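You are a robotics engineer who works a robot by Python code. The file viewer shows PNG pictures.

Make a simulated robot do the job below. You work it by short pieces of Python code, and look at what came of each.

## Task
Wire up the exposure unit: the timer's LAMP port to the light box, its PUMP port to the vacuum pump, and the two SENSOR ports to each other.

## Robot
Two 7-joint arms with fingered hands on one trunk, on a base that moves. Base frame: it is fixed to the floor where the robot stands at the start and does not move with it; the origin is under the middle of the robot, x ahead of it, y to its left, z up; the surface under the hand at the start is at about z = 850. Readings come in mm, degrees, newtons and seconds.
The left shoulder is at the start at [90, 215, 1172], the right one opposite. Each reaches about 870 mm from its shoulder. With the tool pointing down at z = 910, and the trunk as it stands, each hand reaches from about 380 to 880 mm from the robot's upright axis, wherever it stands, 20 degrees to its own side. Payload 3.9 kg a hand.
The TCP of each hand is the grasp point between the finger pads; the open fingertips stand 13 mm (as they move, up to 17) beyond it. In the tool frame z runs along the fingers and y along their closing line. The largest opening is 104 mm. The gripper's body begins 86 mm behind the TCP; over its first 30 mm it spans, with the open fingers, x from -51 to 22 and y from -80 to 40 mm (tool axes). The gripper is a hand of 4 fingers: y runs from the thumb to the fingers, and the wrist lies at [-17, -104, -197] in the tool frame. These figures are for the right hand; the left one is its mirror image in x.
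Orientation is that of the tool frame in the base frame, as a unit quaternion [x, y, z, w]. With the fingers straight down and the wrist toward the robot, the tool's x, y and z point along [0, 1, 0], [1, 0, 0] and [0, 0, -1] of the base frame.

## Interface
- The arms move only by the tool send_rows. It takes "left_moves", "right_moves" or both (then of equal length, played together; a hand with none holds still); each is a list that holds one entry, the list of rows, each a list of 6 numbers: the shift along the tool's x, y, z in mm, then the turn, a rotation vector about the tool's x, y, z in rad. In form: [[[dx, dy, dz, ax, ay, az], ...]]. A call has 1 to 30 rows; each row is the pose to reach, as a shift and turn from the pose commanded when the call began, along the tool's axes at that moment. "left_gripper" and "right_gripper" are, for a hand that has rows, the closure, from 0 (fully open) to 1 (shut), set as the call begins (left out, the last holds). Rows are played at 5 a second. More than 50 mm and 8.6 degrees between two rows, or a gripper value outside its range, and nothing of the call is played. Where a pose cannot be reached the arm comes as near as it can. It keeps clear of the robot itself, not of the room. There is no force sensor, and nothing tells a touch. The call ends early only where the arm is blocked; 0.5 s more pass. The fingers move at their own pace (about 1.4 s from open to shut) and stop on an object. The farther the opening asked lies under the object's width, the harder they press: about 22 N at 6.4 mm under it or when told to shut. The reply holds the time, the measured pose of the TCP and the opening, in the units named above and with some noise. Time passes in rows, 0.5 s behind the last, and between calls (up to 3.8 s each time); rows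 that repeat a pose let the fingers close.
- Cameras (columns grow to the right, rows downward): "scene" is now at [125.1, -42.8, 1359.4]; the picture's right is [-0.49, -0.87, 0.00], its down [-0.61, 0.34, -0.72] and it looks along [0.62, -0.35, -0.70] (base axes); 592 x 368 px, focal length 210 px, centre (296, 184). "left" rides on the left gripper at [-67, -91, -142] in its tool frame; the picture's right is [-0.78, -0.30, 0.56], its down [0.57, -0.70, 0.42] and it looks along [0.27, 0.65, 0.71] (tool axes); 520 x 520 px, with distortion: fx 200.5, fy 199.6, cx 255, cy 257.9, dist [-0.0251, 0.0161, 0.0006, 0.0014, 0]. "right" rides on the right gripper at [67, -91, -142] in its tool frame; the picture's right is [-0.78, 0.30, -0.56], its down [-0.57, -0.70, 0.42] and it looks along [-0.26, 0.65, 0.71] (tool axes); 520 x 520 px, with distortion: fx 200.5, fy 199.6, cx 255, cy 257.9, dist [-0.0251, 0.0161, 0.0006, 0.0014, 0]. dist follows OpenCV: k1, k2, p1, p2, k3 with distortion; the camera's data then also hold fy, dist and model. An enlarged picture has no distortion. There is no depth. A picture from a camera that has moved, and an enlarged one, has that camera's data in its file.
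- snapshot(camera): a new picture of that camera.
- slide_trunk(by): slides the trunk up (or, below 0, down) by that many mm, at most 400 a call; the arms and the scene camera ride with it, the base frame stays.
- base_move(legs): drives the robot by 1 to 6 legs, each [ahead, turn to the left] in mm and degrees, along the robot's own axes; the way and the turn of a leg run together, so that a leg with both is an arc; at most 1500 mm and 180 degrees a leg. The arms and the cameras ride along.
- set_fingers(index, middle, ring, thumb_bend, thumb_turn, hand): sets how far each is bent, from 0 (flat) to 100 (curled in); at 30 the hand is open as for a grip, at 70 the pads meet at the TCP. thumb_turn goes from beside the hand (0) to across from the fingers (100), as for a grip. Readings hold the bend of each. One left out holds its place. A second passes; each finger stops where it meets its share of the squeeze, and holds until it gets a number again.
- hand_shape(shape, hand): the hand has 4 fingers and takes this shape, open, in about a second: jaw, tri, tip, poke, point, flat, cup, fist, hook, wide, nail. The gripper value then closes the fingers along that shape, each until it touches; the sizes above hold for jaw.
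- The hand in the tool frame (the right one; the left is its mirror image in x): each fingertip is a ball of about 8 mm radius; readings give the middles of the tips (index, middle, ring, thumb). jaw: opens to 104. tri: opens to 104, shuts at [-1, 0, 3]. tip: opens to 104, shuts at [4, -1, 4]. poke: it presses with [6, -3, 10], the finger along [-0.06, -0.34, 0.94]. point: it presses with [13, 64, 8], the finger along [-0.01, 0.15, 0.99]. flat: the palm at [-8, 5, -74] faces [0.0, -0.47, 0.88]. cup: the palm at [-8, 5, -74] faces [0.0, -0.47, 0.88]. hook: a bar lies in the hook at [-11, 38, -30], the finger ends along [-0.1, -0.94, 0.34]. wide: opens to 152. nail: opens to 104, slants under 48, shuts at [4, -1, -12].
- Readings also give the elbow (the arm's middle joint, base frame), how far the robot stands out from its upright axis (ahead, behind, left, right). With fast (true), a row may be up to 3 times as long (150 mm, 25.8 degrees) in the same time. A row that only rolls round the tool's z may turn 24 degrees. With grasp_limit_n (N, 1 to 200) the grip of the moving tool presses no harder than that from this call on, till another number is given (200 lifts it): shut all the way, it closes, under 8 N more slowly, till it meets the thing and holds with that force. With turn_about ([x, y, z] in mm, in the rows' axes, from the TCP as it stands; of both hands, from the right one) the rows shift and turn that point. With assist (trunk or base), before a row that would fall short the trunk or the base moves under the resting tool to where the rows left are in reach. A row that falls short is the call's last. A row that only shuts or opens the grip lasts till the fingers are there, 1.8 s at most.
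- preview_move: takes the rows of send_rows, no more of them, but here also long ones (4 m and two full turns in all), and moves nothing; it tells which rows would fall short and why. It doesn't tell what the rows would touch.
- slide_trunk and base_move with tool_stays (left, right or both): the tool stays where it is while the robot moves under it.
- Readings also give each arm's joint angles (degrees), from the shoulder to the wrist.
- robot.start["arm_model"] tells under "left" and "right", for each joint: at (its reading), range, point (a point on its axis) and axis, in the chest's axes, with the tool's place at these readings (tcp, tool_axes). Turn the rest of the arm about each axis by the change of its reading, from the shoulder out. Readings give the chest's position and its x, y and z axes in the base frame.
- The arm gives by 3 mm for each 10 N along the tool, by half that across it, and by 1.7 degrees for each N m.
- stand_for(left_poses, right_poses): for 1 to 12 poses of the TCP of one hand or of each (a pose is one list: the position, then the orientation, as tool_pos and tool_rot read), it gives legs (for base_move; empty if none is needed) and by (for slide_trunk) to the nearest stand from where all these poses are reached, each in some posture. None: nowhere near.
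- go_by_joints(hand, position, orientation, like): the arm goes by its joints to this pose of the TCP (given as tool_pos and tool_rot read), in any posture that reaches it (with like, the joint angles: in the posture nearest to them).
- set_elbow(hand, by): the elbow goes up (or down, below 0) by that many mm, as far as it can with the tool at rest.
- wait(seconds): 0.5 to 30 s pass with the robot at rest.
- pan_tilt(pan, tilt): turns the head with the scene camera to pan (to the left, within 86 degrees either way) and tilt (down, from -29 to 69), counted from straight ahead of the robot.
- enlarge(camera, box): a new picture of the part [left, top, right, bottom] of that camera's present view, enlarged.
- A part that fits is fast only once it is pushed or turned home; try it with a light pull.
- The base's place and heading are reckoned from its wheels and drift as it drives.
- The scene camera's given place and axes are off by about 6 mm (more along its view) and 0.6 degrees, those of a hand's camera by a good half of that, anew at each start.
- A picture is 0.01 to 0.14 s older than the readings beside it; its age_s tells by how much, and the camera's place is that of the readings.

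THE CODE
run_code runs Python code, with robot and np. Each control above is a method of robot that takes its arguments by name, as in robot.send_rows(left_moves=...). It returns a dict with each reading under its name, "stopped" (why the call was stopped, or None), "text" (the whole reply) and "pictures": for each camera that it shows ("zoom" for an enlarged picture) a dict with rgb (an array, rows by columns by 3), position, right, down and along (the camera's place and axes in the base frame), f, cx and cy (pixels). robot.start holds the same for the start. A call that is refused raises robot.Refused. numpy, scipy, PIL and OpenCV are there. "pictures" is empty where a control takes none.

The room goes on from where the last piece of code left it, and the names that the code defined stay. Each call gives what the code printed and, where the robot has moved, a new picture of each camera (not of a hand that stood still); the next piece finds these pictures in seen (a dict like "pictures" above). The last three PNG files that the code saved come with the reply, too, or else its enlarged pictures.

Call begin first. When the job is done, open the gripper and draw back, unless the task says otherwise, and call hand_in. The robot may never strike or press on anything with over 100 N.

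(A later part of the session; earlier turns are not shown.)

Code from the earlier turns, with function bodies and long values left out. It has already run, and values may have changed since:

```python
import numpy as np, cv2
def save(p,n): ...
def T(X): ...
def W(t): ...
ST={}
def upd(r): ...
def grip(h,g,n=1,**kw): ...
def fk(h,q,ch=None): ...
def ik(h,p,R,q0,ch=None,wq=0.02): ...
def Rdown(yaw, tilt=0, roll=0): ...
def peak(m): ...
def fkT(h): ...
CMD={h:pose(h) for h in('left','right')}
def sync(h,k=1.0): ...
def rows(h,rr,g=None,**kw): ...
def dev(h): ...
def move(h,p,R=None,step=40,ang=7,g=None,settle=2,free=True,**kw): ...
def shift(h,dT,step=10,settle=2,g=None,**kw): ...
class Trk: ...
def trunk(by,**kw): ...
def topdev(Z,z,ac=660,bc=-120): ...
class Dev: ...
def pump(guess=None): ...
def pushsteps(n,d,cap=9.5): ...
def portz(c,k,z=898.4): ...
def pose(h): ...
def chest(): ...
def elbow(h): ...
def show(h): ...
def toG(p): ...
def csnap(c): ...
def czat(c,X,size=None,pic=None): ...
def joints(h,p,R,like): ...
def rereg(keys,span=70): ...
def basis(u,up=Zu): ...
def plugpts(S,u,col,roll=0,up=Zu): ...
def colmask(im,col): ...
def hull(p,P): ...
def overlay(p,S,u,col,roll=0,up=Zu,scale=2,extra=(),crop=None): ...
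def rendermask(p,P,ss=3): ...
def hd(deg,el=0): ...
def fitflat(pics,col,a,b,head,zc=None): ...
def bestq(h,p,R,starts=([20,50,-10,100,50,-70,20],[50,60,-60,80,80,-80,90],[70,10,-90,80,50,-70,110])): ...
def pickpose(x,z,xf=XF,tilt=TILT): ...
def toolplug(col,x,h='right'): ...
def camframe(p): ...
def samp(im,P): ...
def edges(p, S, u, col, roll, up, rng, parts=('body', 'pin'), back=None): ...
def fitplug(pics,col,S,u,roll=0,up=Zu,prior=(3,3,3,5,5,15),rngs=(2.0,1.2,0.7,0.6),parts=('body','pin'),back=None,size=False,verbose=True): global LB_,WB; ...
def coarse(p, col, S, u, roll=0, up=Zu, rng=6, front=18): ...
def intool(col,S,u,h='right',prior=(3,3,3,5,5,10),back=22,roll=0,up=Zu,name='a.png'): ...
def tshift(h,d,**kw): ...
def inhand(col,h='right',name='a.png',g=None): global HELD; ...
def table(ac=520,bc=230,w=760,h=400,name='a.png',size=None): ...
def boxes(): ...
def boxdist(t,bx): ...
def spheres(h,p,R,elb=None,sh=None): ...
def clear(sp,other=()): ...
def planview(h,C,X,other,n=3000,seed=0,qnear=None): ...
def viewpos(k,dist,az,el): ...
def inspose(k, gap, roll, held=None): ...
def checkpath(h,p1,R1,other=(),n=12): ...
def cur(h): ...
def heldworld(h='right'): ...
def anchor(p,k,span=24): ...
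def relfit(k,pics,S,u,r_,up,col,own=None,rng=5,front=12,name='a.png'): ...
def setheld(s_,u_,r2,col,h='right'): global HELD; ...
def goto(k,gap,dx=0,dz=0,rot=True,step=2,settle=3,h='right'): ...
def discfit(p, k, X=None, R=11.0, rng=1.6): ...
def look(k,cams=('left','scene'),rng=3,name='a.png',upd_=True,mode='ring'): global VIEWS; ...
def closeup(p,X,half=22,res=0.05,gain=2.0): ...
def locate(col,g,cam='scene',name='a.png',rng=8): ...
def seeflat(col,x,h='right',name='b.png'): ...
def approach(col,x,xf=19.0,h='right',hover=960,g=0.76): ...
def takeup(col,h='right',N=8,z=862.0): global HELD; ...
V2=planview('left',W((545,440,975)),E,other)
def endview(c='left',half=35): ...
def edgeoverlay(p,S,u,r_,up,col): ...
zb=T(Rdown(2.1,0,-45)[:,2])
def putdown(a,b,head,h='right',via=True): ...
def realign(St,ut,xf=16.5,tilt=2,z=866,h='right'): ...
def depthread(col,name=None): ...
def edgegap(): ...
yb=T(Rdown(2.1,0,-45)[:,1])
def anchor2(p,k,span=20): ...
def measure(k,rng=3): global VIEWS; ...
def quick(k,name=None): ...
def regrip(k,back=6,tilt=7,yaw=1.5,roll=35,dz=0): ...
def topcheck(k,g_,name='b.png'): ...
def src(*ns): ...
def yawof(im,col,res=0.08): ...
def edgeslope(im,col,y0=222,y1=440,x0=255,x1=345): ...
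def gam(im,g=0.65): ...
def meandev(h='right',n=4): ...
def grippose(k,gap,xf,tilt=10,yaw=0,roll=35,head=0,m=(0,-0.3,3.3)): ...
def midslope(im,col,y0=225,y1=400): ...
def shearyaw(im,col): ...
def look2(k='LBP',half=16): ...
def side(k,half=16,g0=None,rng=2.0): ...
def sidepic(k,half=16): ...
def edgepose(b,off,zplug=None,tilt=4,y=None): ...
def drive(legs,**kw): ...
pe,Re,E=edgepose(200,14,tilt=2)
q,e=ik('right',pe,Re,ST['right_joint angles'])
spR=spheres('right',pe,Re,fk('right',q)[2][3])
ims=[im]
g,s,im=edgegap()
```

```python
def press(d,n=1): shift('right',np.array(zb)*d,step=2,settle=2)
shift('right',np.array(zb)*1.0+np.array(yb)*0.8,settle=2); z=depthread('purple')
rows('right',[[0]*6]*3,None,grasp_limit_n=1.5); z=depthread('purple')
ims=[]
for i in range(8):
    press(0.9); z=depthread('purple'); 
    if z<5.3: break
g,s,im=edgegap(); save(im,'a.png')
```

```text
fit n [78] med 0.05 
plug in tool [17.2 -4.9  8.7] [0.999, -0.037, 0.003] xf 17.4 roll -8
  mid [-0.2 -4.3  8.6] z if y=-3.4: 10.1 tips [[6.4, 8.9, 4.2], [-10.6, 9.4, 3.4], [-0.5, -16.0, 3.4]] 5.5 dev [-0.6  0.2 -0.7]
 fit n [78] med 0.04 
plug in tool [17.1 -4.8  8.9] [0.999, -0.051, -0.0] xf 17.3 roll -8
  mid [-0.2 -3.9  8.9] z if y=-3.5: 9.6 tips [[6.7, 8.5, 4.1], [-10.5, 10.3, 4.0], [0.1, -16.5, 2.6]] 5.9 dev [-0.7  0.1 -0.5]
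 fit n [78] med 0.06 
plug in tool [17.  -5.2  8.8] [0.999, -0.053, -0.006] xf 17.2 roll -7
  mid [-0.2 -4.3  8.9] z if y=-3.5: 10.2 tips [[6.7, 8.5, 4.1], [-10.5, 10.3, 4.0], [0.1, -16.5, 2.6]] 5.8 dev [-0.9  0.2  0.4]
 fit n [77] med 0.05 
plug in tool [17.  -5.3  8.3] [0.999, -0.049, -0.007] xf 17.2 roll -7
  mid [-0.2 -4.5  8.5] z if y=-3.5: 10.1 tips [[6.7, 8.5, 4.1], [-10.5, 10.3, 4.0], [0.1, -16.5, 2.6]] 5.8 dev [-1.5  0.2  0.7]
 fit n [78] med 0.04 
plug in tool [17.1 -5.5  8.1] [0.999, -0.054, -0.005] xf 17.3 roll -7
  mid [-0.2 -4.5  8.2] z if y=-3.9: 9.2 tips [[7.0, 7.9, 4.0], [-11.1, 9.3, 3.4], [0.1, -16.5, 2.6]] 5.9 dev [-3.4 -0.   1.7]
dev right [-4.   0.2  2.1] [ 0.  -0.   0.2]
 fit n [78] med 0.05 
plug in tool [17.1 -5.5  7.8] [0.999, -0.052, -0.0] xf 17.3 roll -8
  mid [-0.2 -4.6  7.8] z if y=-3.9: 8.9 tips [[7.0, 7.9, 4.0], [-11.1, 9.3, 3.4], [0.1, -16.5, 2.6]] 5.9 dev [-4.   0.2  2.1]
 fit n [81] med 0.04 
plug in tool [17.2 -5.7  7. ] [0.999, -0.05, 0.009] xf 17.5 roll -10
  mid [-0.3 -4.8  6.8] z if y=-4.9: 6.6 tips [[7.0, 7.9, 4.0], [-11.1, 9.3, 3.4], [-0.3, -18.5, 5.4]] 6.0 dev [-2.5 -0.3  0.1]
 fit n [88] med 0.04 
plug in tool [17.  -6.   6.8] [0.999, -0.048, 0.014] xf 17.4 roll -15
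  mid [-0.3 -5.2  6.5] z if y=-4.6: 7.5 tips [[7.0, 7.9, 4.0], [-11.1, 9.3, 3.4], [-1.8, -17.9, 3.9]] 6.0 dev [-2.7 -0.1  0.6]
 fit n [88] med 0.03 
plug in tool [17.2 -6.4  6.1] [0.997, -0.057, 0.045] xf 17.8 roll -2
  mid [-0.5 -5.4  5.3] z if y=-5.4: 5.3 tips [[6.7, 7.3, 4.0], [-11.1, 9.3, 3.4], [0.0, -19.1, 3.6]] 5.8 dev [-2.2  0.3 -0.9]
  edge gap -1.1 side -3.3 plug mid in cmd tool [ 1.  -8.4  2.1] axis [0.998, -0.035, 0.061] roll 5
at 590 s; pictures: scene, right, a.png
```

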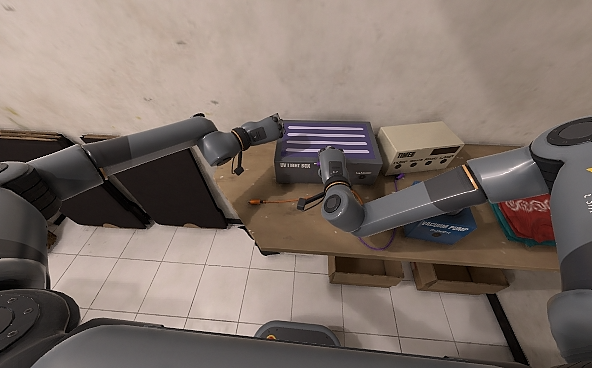

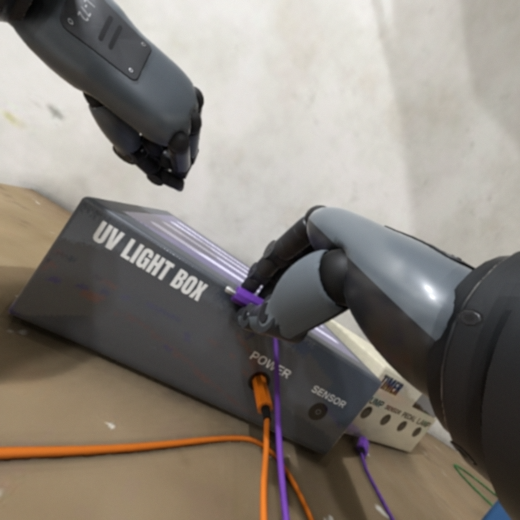

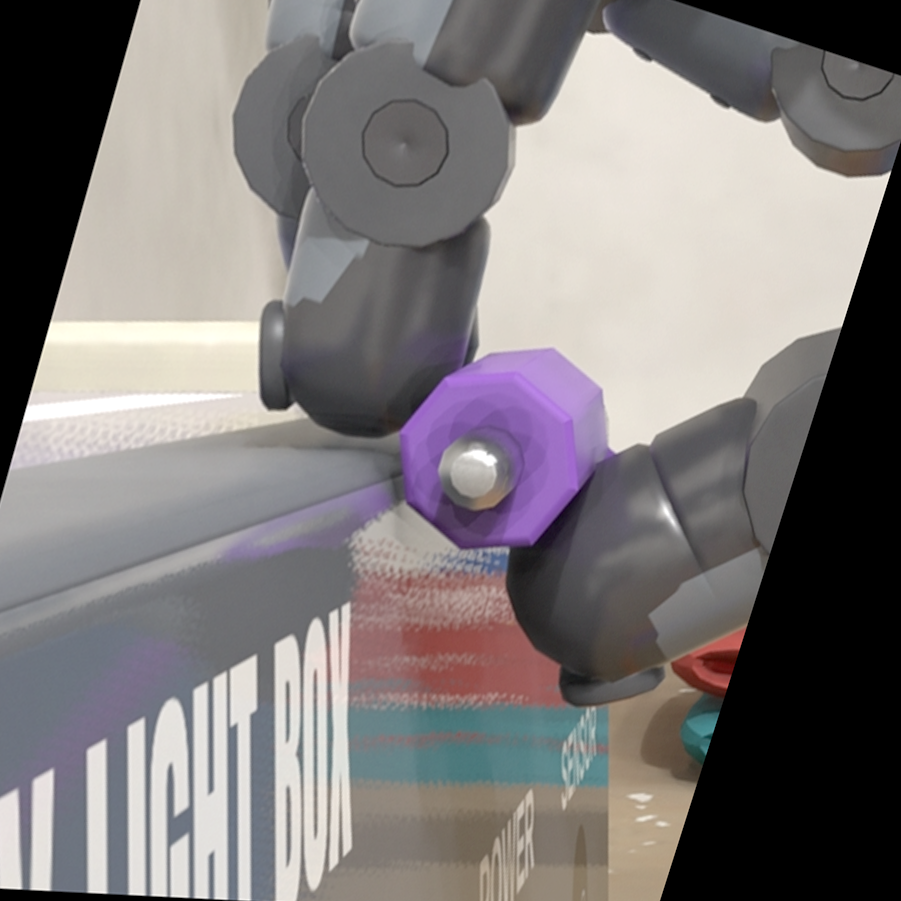

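```python
press(-0.8); rows('right',[[0]*6]*4,None,grasp_limit_n=8); z=depthread('purple'); ims=[endview()[0]]
press(-2.0); rows('right',[[0]*6]*4,None,grasp_limit_n=14); z=depthread('purple')
rows('right',[[0]*6]*4,None,grasp_limit_n=200); z=depthread('purple')
press(-6); z=depthread('purple',name='b.png'); g,s,im=edgegap(); ims.append(im); save(np.hstack(ims),'a.png')
```

```text
fit n [93] med 0.03 
plug in tool [18.8 -7.3 -0.7] [0.924, -0.277, 0.262] xf 19.2 roll -4
  mid [ 1.  -2.  -5.7] z if y=-3.6: -8.0 tips [[7.1, 5.8, 4.2], [-11.5, 7.3, 3.3], [-1.3, -13.7, 3.1]] 2.6 dev [ 0.9 -1.2 -0.6]
 fit n [88] med 0.03 
plug in tool [18.5 -7.8 -1. ] [0.895, -0.332, 0.298] xf 18.8 roll -5
  mid [ 1.6 -1.6 -6.6] z if y=-2.2: -7.6 tips [[7.1, 5.8, 4.2], [-11.0, 5.9, 2.1], [-1.2, -10.3, 1.4]] 2.6 dev [ 1.4 -0.1 -1.4]
 fit n [81] med 0.03 
plug in tool [20.5 -7.2 -8.2] [0.908, -0.353, 0.224] xf 19.4 roll -5
  mid [  2.9  -0.4 -12.5] z if y=-1.9: -14.7 tips [[7.7, 5.0, 2.8], [-11.5, 2.9, 2.5], [-1.2, -7.8, 1.0]] 0.9 dev [ 1.3 -0.  -1.4]
 fit n [85] med 0.03 
plug in tool [20.7 -7.3 -8.6] [0.91, -0.349, 0.224] xf 19.5 roll -5
  mid [  3.   -0.5 -12.9] z if y=-1.9: -15.0 tips [[7.7, 5.0, 2.8], [-11.5, 2.9, 2.5], [-1.2, -7.8, 1.0]] 0.9 dev [-0.1  1.2  2.4]
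  edge gap 24.0 side 4.0 plug mid in cmd tool [  5.5  -1.1 -14. ] axis [0.914, -0.338, 0.225] roll -7
at 595 s; pictures: scene, right, b.png, a.png
```

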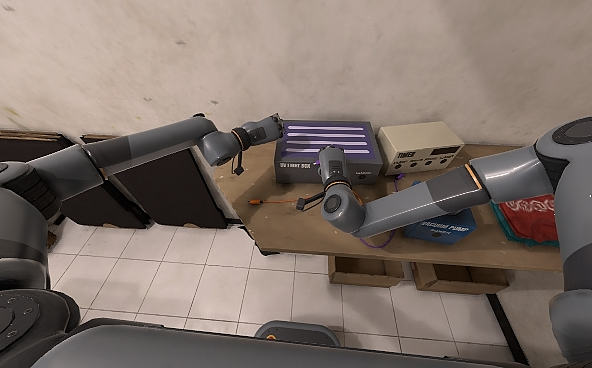

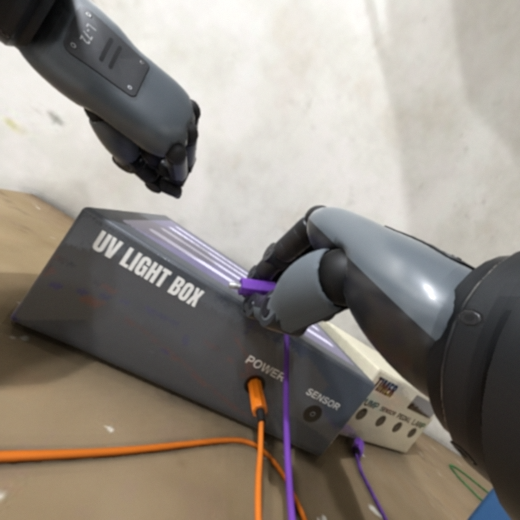

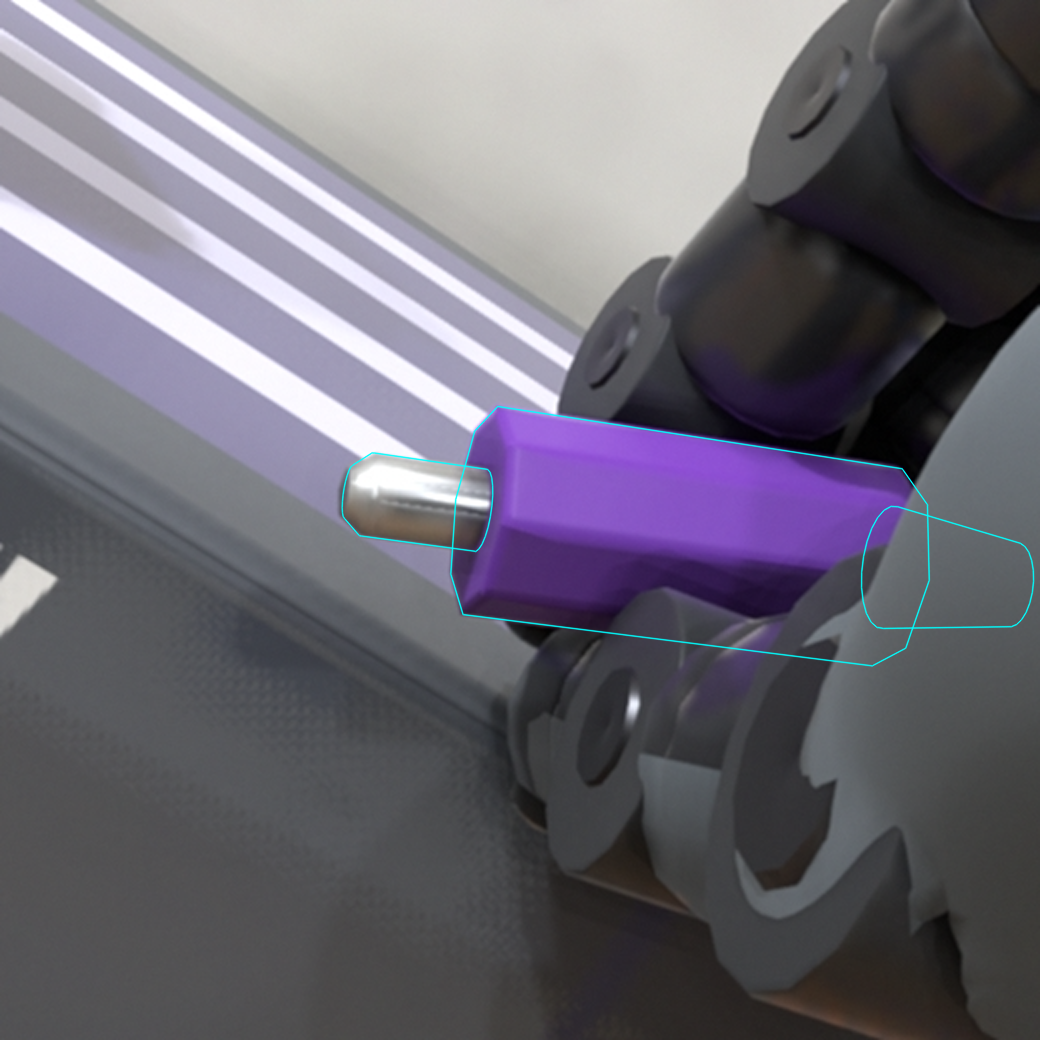

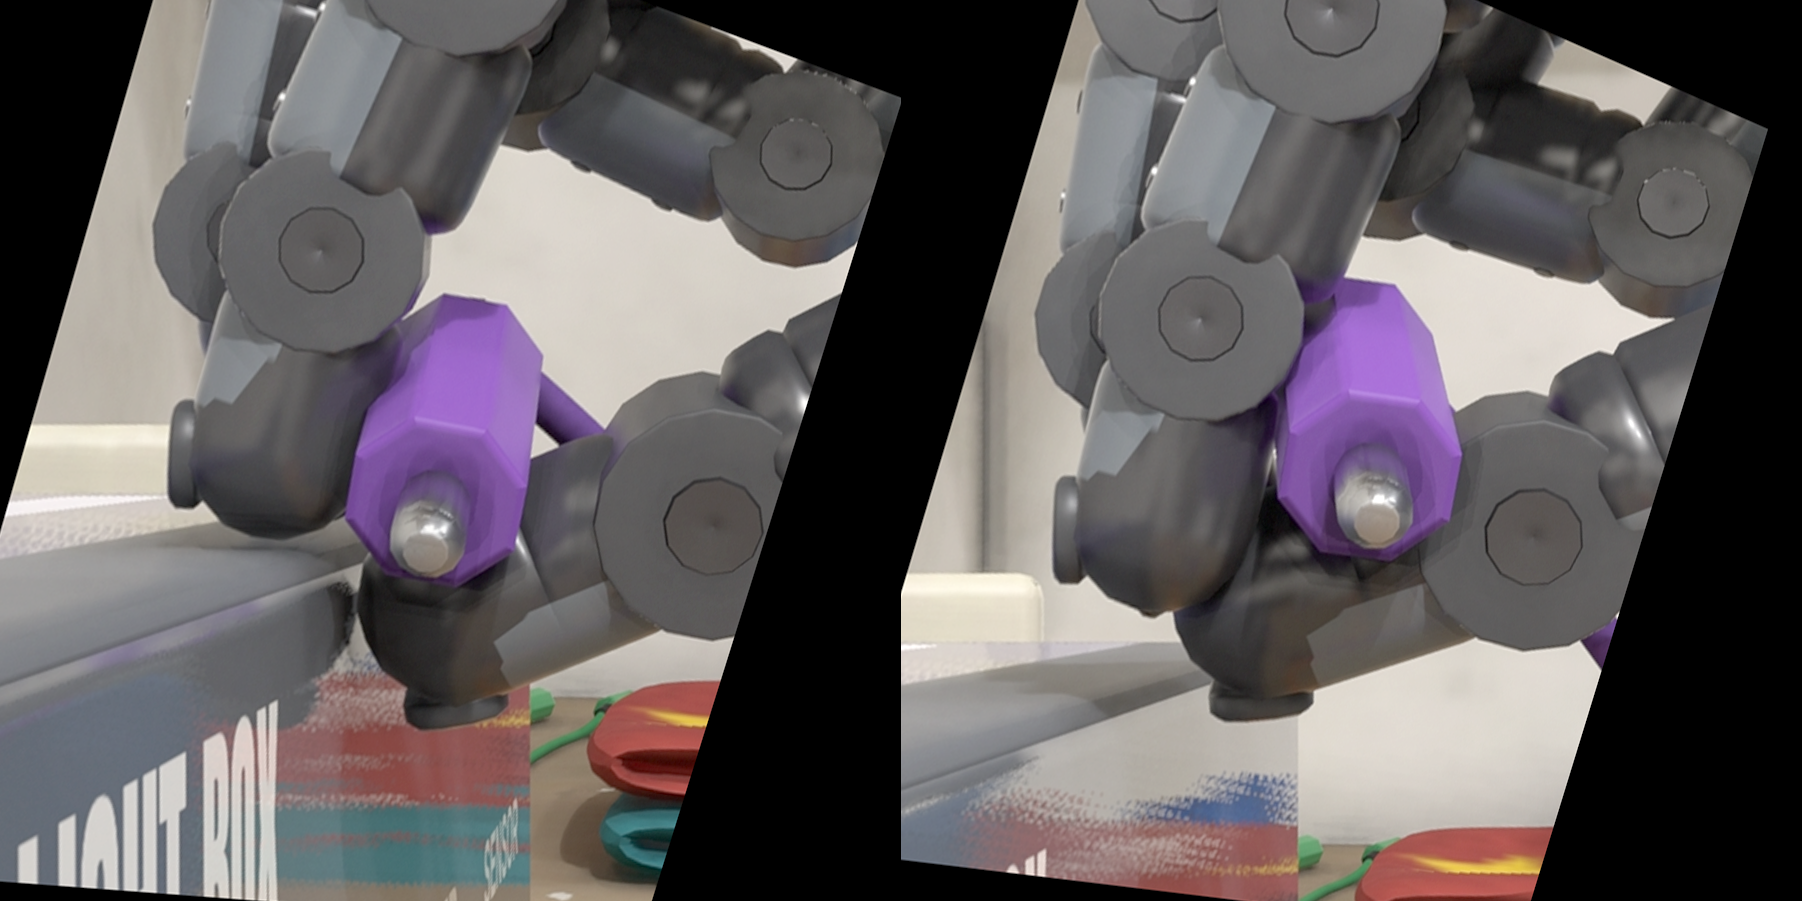

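```python
move('left',W((560,560,1100)),None,step=35,settle=0)
move('right',W((490,230,985)),None,step=8,settle=0)
move('right',W((470,270,895)),None,step=8,settle=0)
move('right',W((470,300,872)),Rdown(-8,0,-8),step=8,ang=3,settle=2)
inhand('purple',name='b.png'); show('right')
```

```text
fit n [76] med 0.03 
plug in tool [20.4 -7.4 -8.5] [0.895, -0.407, 0.182] xf 19.7 roll -12
right T [469.1 300.7 872.3] x [0.136, 0.991, 0.005] z [0.136, -0.014, -0.991] w 0.0 q [66.2, 30.2, -96.9, 115.5, 18.5, -92.0, 117.6] elb [ 347.2  -40.  1126.3]
at 607 s; pictures: scene, right, left, b.png
```

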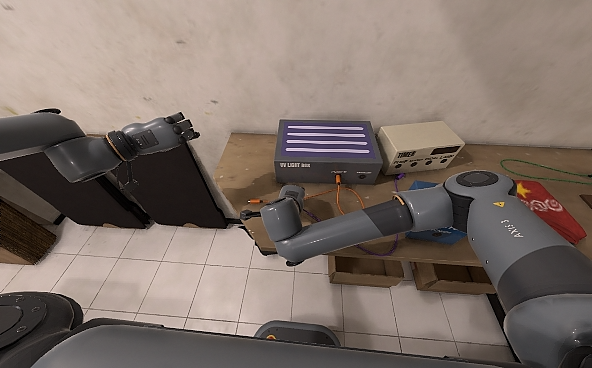

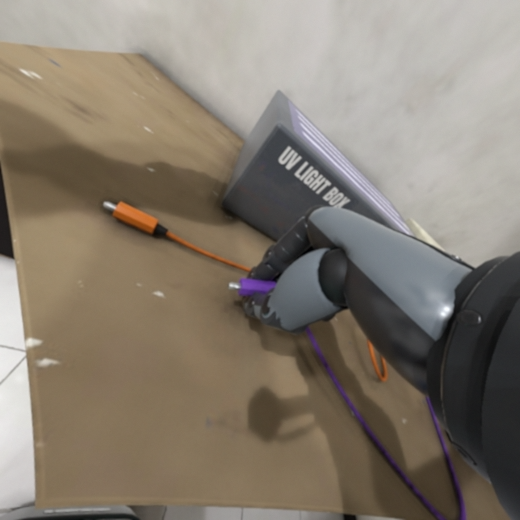

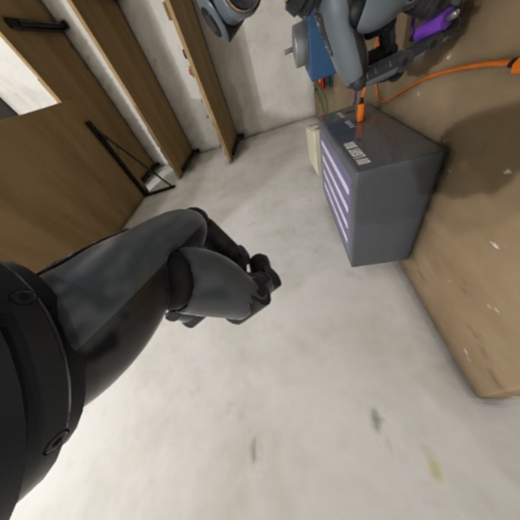

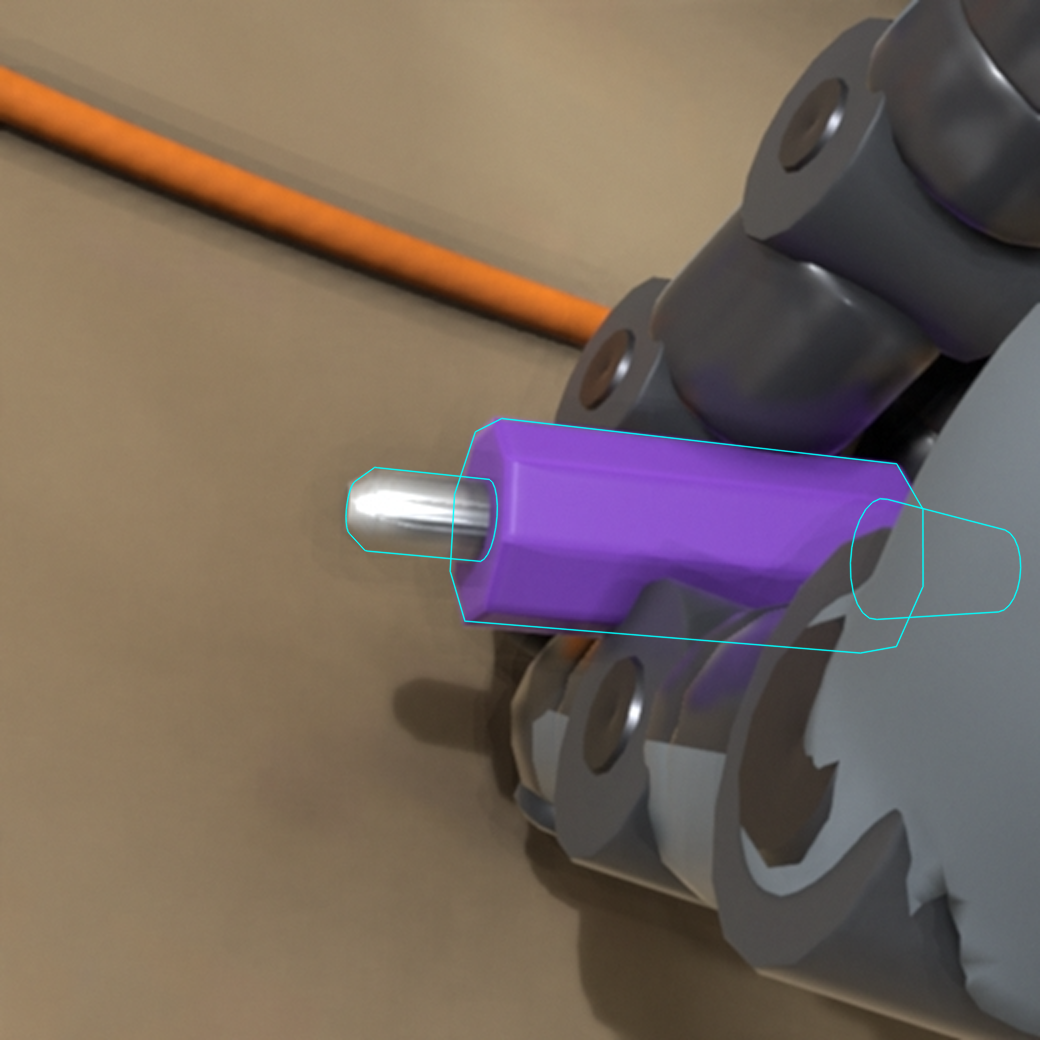

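```python
move('right',W((470,300,865.5)),Rdown(-8,2,0),step=3,ang=3,settle=2,free=False); print(dev('right'))
for g in (0.95,0.91,0.87,0.83,0.76): grip('right',g,n=2); print(ST['right_gripper_width'],end=' ')
shift('right',(0,0,6),settle=2)
pc=czat('right',W((472,315,856))); save(pc['rgb'],'a.png')
x=locate('purple',(470,318,88),cam='right',name='b.png')
```

```text
(array([ 0.5,  0.1, -1.1]), array([-0.1, -0.3, -0. ]))
1.9 7.7 11.5 15.1 22.5  fit n [139] med 0.07 
purple at [465.6 322.6  95.1]
at 614 s; pictures: scene, right, a.png, b.png
```

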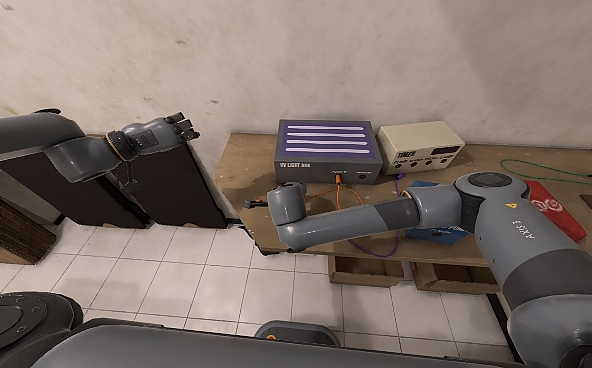

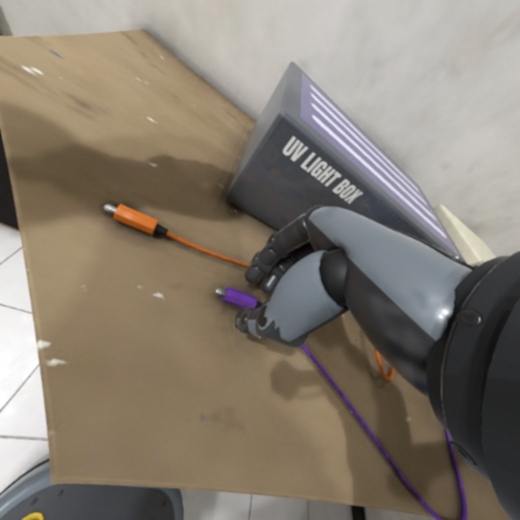

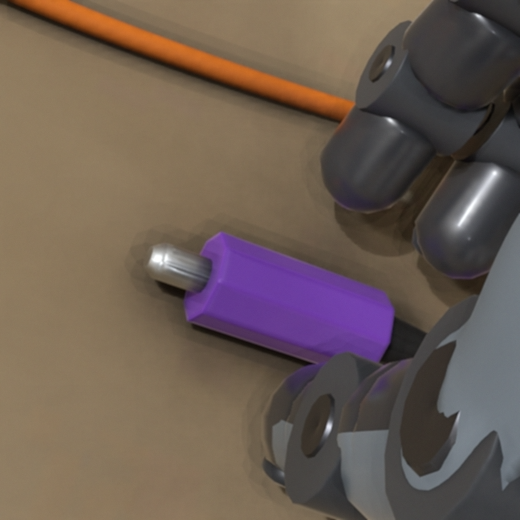

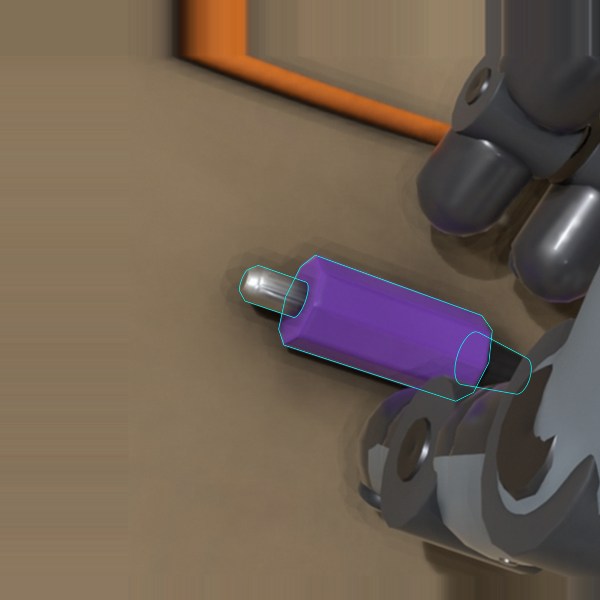

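```python
def pick(col,x,xf=17.8,ytarget=-1.0,z=860.5):
    St,ut=seeflat(col,x,name=None); x=realign(St,ut,xf=xf,z=866)
    St,ut=seeflat(col,x,name=None); e=np.array([St@ut-xf,St[1]-ut[1]*xf-ytarget,0]); print('residual',e)
    if np.linalg.norm(e)>5: return False
    tshift('right',e,settle=1); takeup(col,N=5,z=z); return depthread(col,name='b.png')
pick('purple',x)
def toedge(col,b=200):
    pe,Re,E=edgepose(b,14,tilt=2)
    move('right',W((480,b+50,975)),Rdown(-2,2,-18),step=15,ang=3,settle=0)
    move('right',pe-W(zb)*15,Re,step=15,ang=3,settle=1); move('right',pe,Re,step=8,settle=2)
    move('left',V2[2][1],V2[2][2],step=35,settle=3)
    depthread(col); g,s,im=edgegap()
    shift('right',np.array(zb)*(g-4)-np.array(yb)*s,step=4,settle=3); g,s,im=edgegap()
    shift('right',np.array(zb)*(g-0.5)-np.array(yb)*(s-0.5)*0.8,step=2,settle=3); g,s,im=edgegap(); return im
save(toedge('purple'),'a.png')
```

```text
fit n [119] med 0.07 
in tool [21.5 -5.6 18.2] [0.973, -0.228, 0.033] xf 22.8
plug [467.5 322.7  95.2]
 fit n [122] med 0.10 
in tool [17.2 -0.3 12.6] [0.999, -0.005, 0.036] xf 17.6
residual [-0.2  0.8  0. ]
[ 1.3 -1.4  2. ]
[[7.8, 8.9, 4.7], [-10.8, 10.6, 3.1], [-30.5, -6.0, -61.2], [-0.5, -15.7, 2.7]] 5.8
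[[7.8, 8.9, 4.7], [-10.8, 10.6, 3.1], [-30.5, -6.7, -62.6], [-0.5, -15.7, 2.7]] 5.7
 fit n [85] med 0.05 
plug in tool [17.2 -4.7  8.8] [0.997, -0.07, 0.028] xf 17.7 roll -6
 fit n [82] med 0.04 
plug in tool [17.2 -4.8  8.6] [0.997, -0.074, 0.017] xf 17.6 roll -7
  mid [-0.4 -3.5  8.3] z if y=-3.0: 9.2 tips [[7.8, 8.9, 4.7], [-10.8, 10.6, 3.1], [-0.5, -15.7, 2.7]] 5.7 dev [-0.3  1.3 -0.1]
 fit n [72] med 0.02 
plug in tool [17.1 -4.6  8.9] [0.997, -0.079, 0.014] xf 17.5 roll -9
  mid [-0.4 -3.3  8.7] z if y=-3.0: 9.1 tips [[7.8, 8.9, 4.7], [-10.5, 10.6, 4.9], [-0.5, -15.7, 2.7]] 5.0 dev [ 0.6 -0.3  0.7]
  edge gap 15.6 side 1.5 plug mid in cmd tool [ 0.4 -2.4  6.8] axis [0.997, -0.081, 0.014] roll -8
  edge gap 3.7 side -0.9 plug mid in cmd tool [ 0.  -3.3  7.1] axis [0.997, -0.072, 0.034] roll -10
  edge gap 0.7 side 0.8 plug mid in cmd tool [ 0.2 -2.7  6.9] axis [0.997, -0.079, 0.016] roll -11
at 631 s; pictures: scene, right, left, b.png, a.png
```

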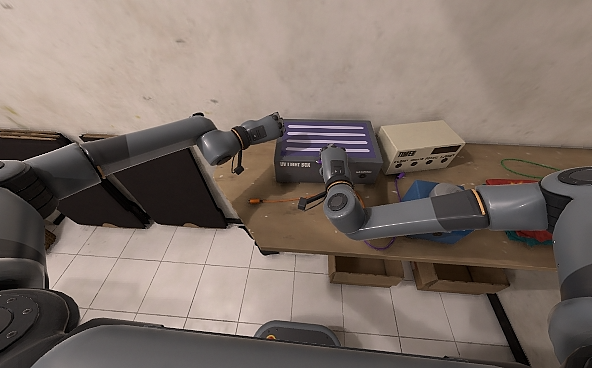

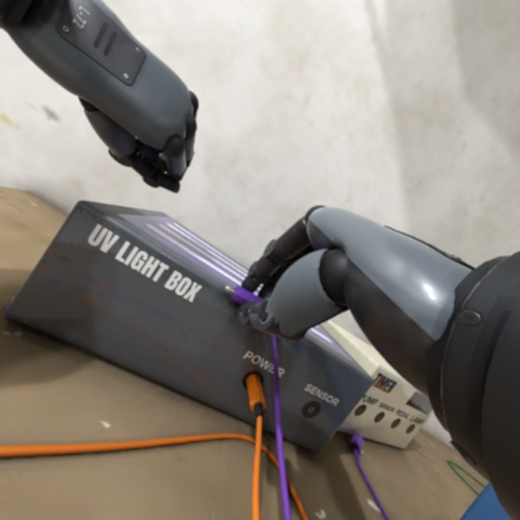

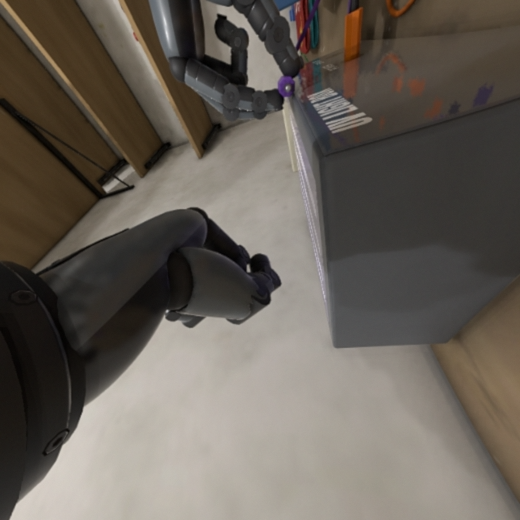

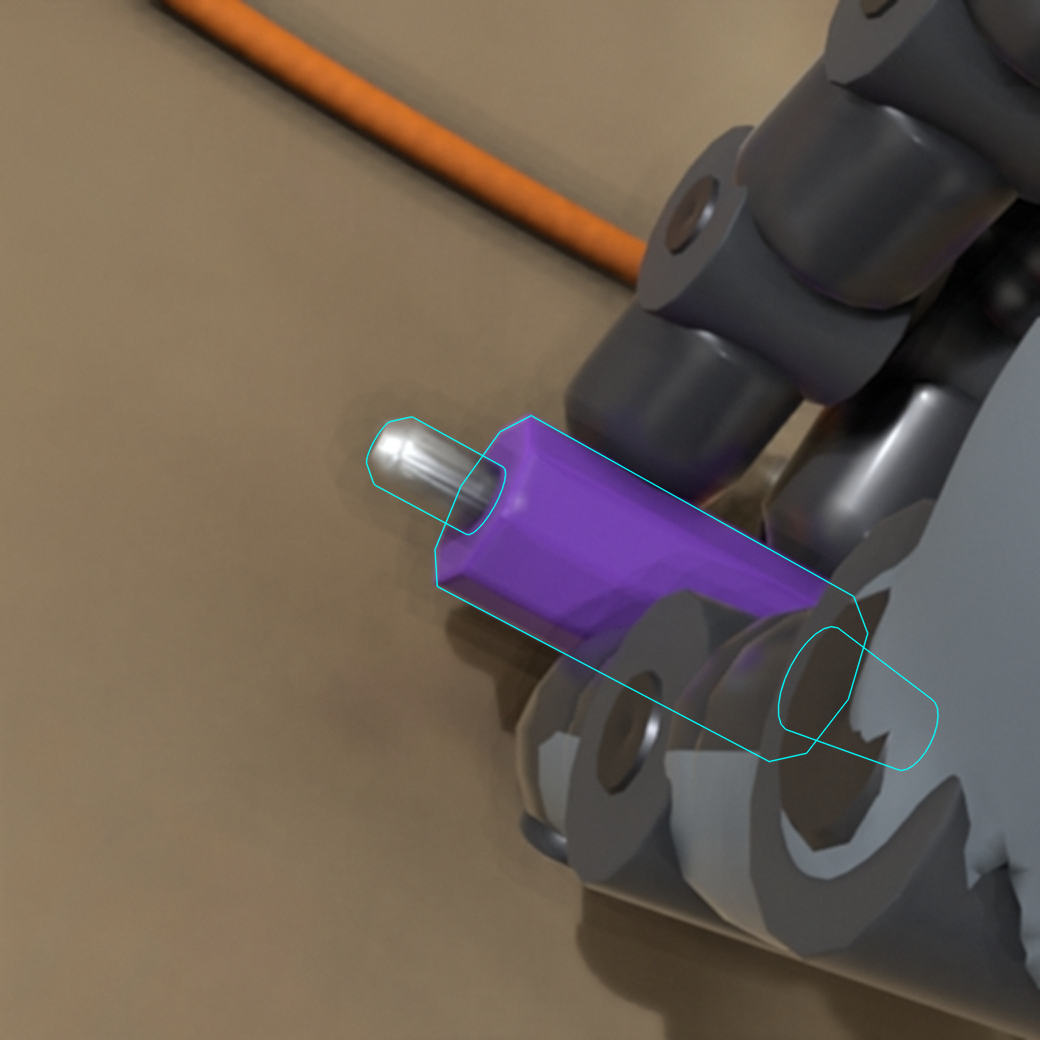

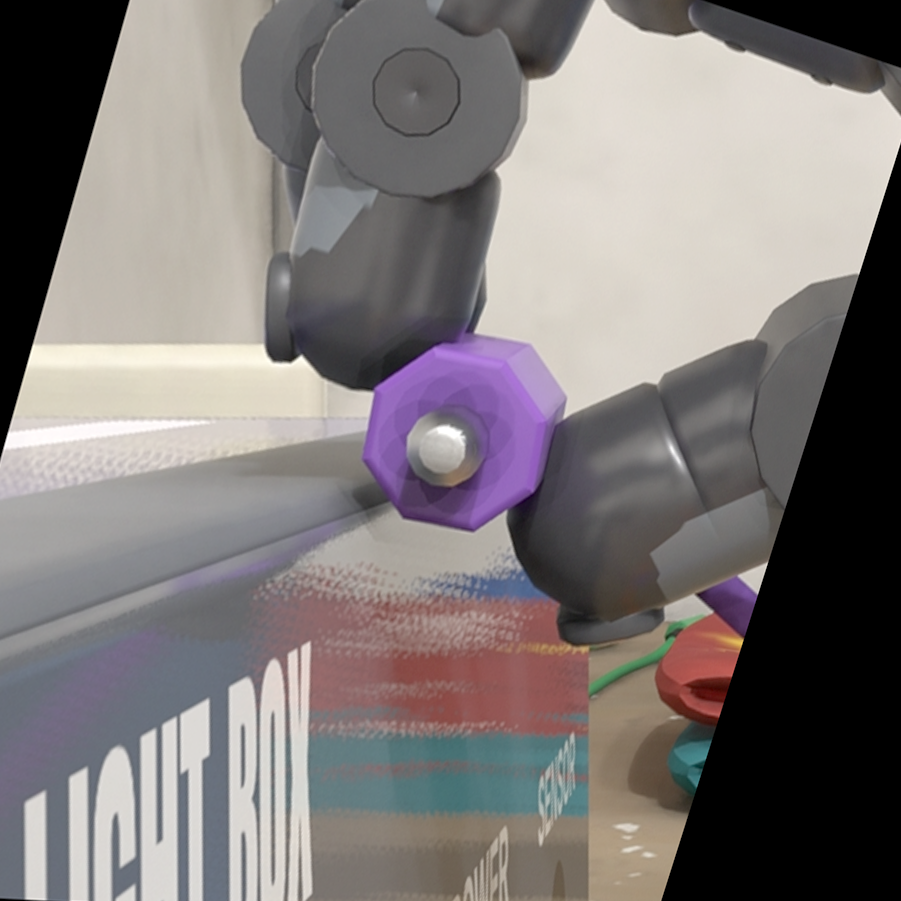

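```python
def track(im,tpl,c0,rng=90):
    h,w=tpl.shape[:2]; x0=max(0,int(c0[0]-w//2-rng)); y0=max(0,int(c0[1]-h//2-rng)); sub=im[y0:int(c0[1]+h//2+rng),x0:int(c0[0]+w//2+rng)]
    m=cv2.matchTemplate(sub,tpl,cv2.TM_CCOEFF_NORMED); _,v,_,l=cv2.minMaxLoc(m); return np.array([x0+l[0]+w//2,y0+l[1]+h//2],float),v
def cut(im,c,r): return im[c[1]-r:c[1]+r+1,c[0]-r:c[0]+r+1].copy()
def facecentre(im,col):
    m=colmask(im,col); m=(m>0.5*m.max()).astype(np.uint8); m[:250]=0; m[650:]=0; m[:,:300]=0; m[:,640:]=0
    n,lab,st,ce=cv2.connectedComponentsWithStats(m); i=1+np.argmax(st[1:,4]); h=cv2.convexHull(np.argwhere(lab==i)[:,::-1].astype(np.int32)); M=cv2.moments(h); return np.array([M['m10']/M['m00'],M['m01']/M['m00']])
im0=endview()[0]; REFV=dict(ti=cut(im0,(345,315),75),tt=cut(im0,(610,575),70),ci=np.array([345,315.]),ct=np.array([610,575.]))
def offset(col,im=None):
    im=endview()[0] if im is None else im
    a,va=track(im,REFV['ti'],REFV['ci']); b,vb=track(im,REFV['tt'],REFV['ct']); I=a+np.array([42,-22]); Tb=b+np.array([-5,-55]); c=facecentre(im,col)
    u=(Tb-I)/np.linalg.norm(Tb-I); nrm=np.array([-u[1],u[0]]); o=(c-(I+Tb)/2)@nrm/12.86
    print('   offset %.2f span %.1f (%.2f %.2f)'%(o,np.linalg.norm(Tb-I)/12.86,va,vb),'dev',dev('right')[0],ST['right_gripper_width']); 
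    im=im.copy()
    for P in (I,Tb): cv2.circle(im,tuple(int(v) for v in P),99,(255,255,0),1)
    cv2.line(im,tuple(int(v) for v in I),tuple(int(v) for v in Tb),(255,255,0),1); cv2.circle(im,tuple(int(v) for v in c),4,(0,255,255),1)
    return o,im[150:750,200:800]
o,im=offset('purple',im0); ims=[im]
rows('right',[[0]*6]*3,None,grasp_limit_n=1.5)
for i in range(9):
    press(0.6); o,im=offset('purple'); ims.append(im)
    if o<1.5: break
save(np.hstack([ims[0]]+ims[-2:]),'a.png')
```

```text
offset 3.08 span 24.5 (1.00 1.00) dev [-0.9  1.7  0.8] 6.1
   offset 3.22 span 25.3 (0.92 0.93) dev [-1.5  1.6  1.3] 5.5
   offset 2.97 span 25.2 (0.92 0.85) dev [-2.5  0.5  0.1] 5.8
   offset 3.02 span 25.3 (0.92 0.84) dev [-3.   0.3 -0. ] 5.8
   offset 2.70 span 25.2 (0.92 0.84) dev [-0.9 -0.2  0.5] 5.6
   offset 2.76 span 25.3 (0.91 0.82) dev [-0.8 -0.6  1.3] 5.7
   offset 2.48 span 25.2 (0.92 0.85) dev [-3.1  1.3  1.4] 5.9
   offset 0.91 span 25.7 (0.92 0.87) dev [-0.8  1.   0.7] 6.0
at 637 s; pictures: scene, right, a.png
```

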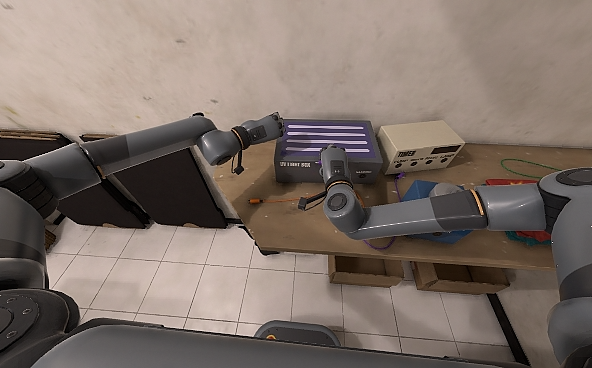

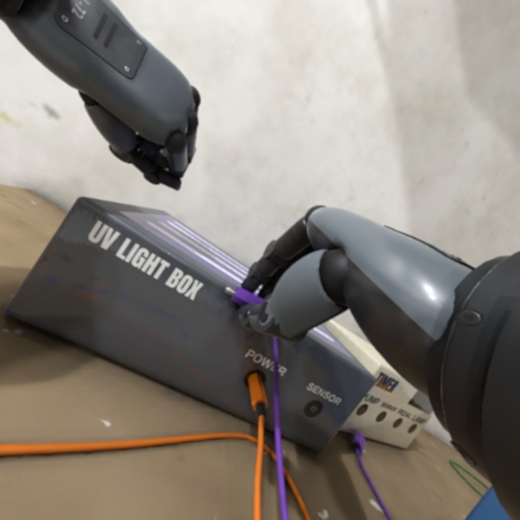

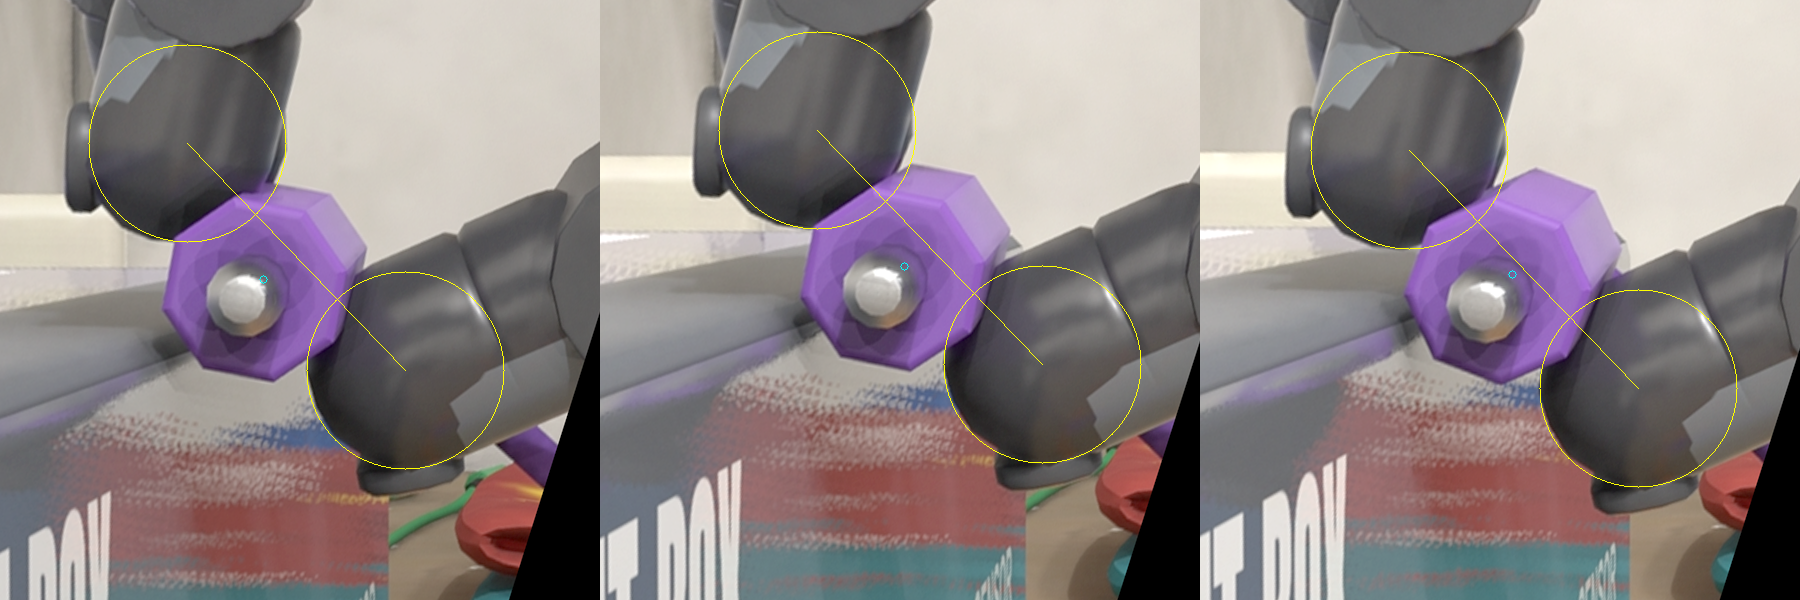

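```python
depthread('purple'); edgegap()
press(-0.9); o,im=offset('purple'); ims=[im]
for N in (3,5,8):
    rows('right',[[0]*6]*3,None,grasp_limit_n=N); o,im=offset('purple'); ims.append(im)
    if o<-0.3: break
depthread('purple'); edgegap()
save(np.hstack(ims[-3:]),'a.png')
```

```text
fit n [86] med 0.04 
plug in tool [16.4 -5.2  8.6] [0.996, -0.07, 0.059] xf 17.2 roll -14
  mid [-0.7 -4.   7.6] z if y=-4.2: 7.2 tips [[6.2, 8.5, 3.5], [-10.4, 10.3, 3.7], [0.1, -17.9, 3.8]] 6.0 dev [-0.8  1.   0.7]
  edge gap -0.5 side -1.9 plug mid in cmd tool [-2.9 -5.4  3.8] axis [0.995, -0.051, 0.08] roll -20
   offset 0.89 span 25.8 (0.92 0.87) dev [-1.1  0.2  0.4] 6.0
   offset 0.65 span 25.3 (0.92 0.92) dev [-0.1  0.4  0. ] 6.8
   offset 0.66 span 25.1 (0.91 0.93) dev [-0.3  0.3  0. ] 5.4
   offset 0.75 span 24.6 (0.91 0.92) dev [-0.1  0.3  0. ] 6.2
 fit n [78] med 0.04 
plug in tool [17.  -4.6  6.1] [0.997, -0.08, 0.006] xf 17.4 roll -14
  mid [-0.3 -3.2  6. ] z if y=-2.8: 6.5 tips [[8.6, 8.9, 4.7], [-11.3, 11.3, 4.1], [-0.4, -15.8, 2.8]] 6.2 dev [-0.1  0.3  0. ]
  edge gap 0.9 side 0.6 plug mid in cmd tool [ 0.2 -2.9  3.4] axis [0.998, -0.044, 0.04] roll -18
at 640 s; pictures: scene, a.png
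```

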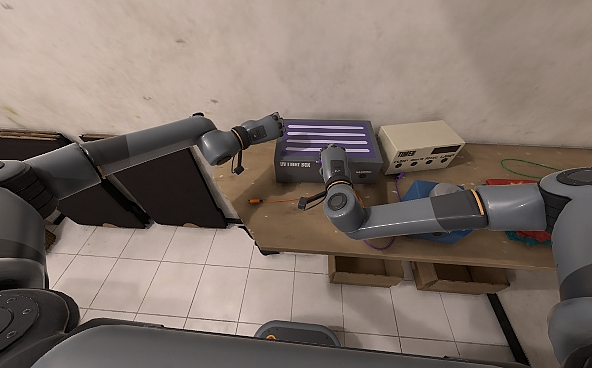

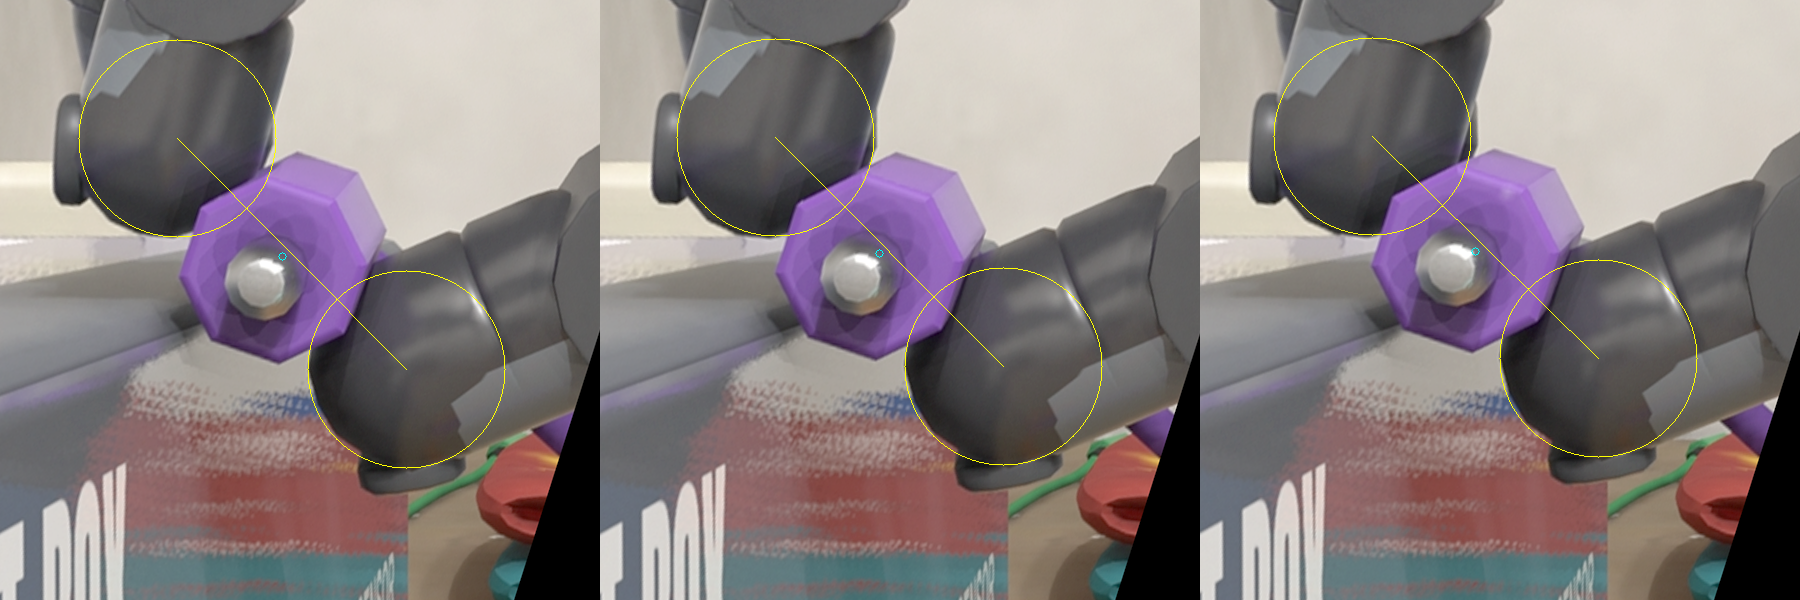

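```python
ims=[]
for N in (12,17,200):
    rows('right',[[0]*6]*4,None,grasp_limit_n=N); o,im=offset('purple'); ims.append(im)
    if o<-0.3: break
depthread('purple'); edgegap()
save(np.hstack(ims[-3:]),'a.png')
```

```text
offset 0.64 span 24.0 (0.88 0.91) dev [ 0.2  0.2 -0.2] 7.3
   offset 0.67 span 23.5 (0.88 0.92) dev [0.1 0.4 0. ] 5.7
   offset 0.69 span 23.1 (0.87 0.92) dev [ 0.1  0.4 -0.1] 5.3
 fit n [73] med 0.03 
plug in tool [17.1 -4.   5.4] [0.998, -0.056, 0.005] xf 17.3 roll -14
  mid [-0.2 -3.   5.3] z if y=-2.5: 6.1 tips [[8.8, 9.4, 3.5], [-11.4, 10.6, 4.5], [-0.6, -15.0, 3.1]] 5.3 dev [ 0.1  0.4 -0.1]
  edge gap 0.8 side 1.7 plug mid in cmd tool [ 0.8 -1.8  3.5] axis [0.997, -0.07, 0.014] roll -18
at 643 s; pictures: scene, a.png
```

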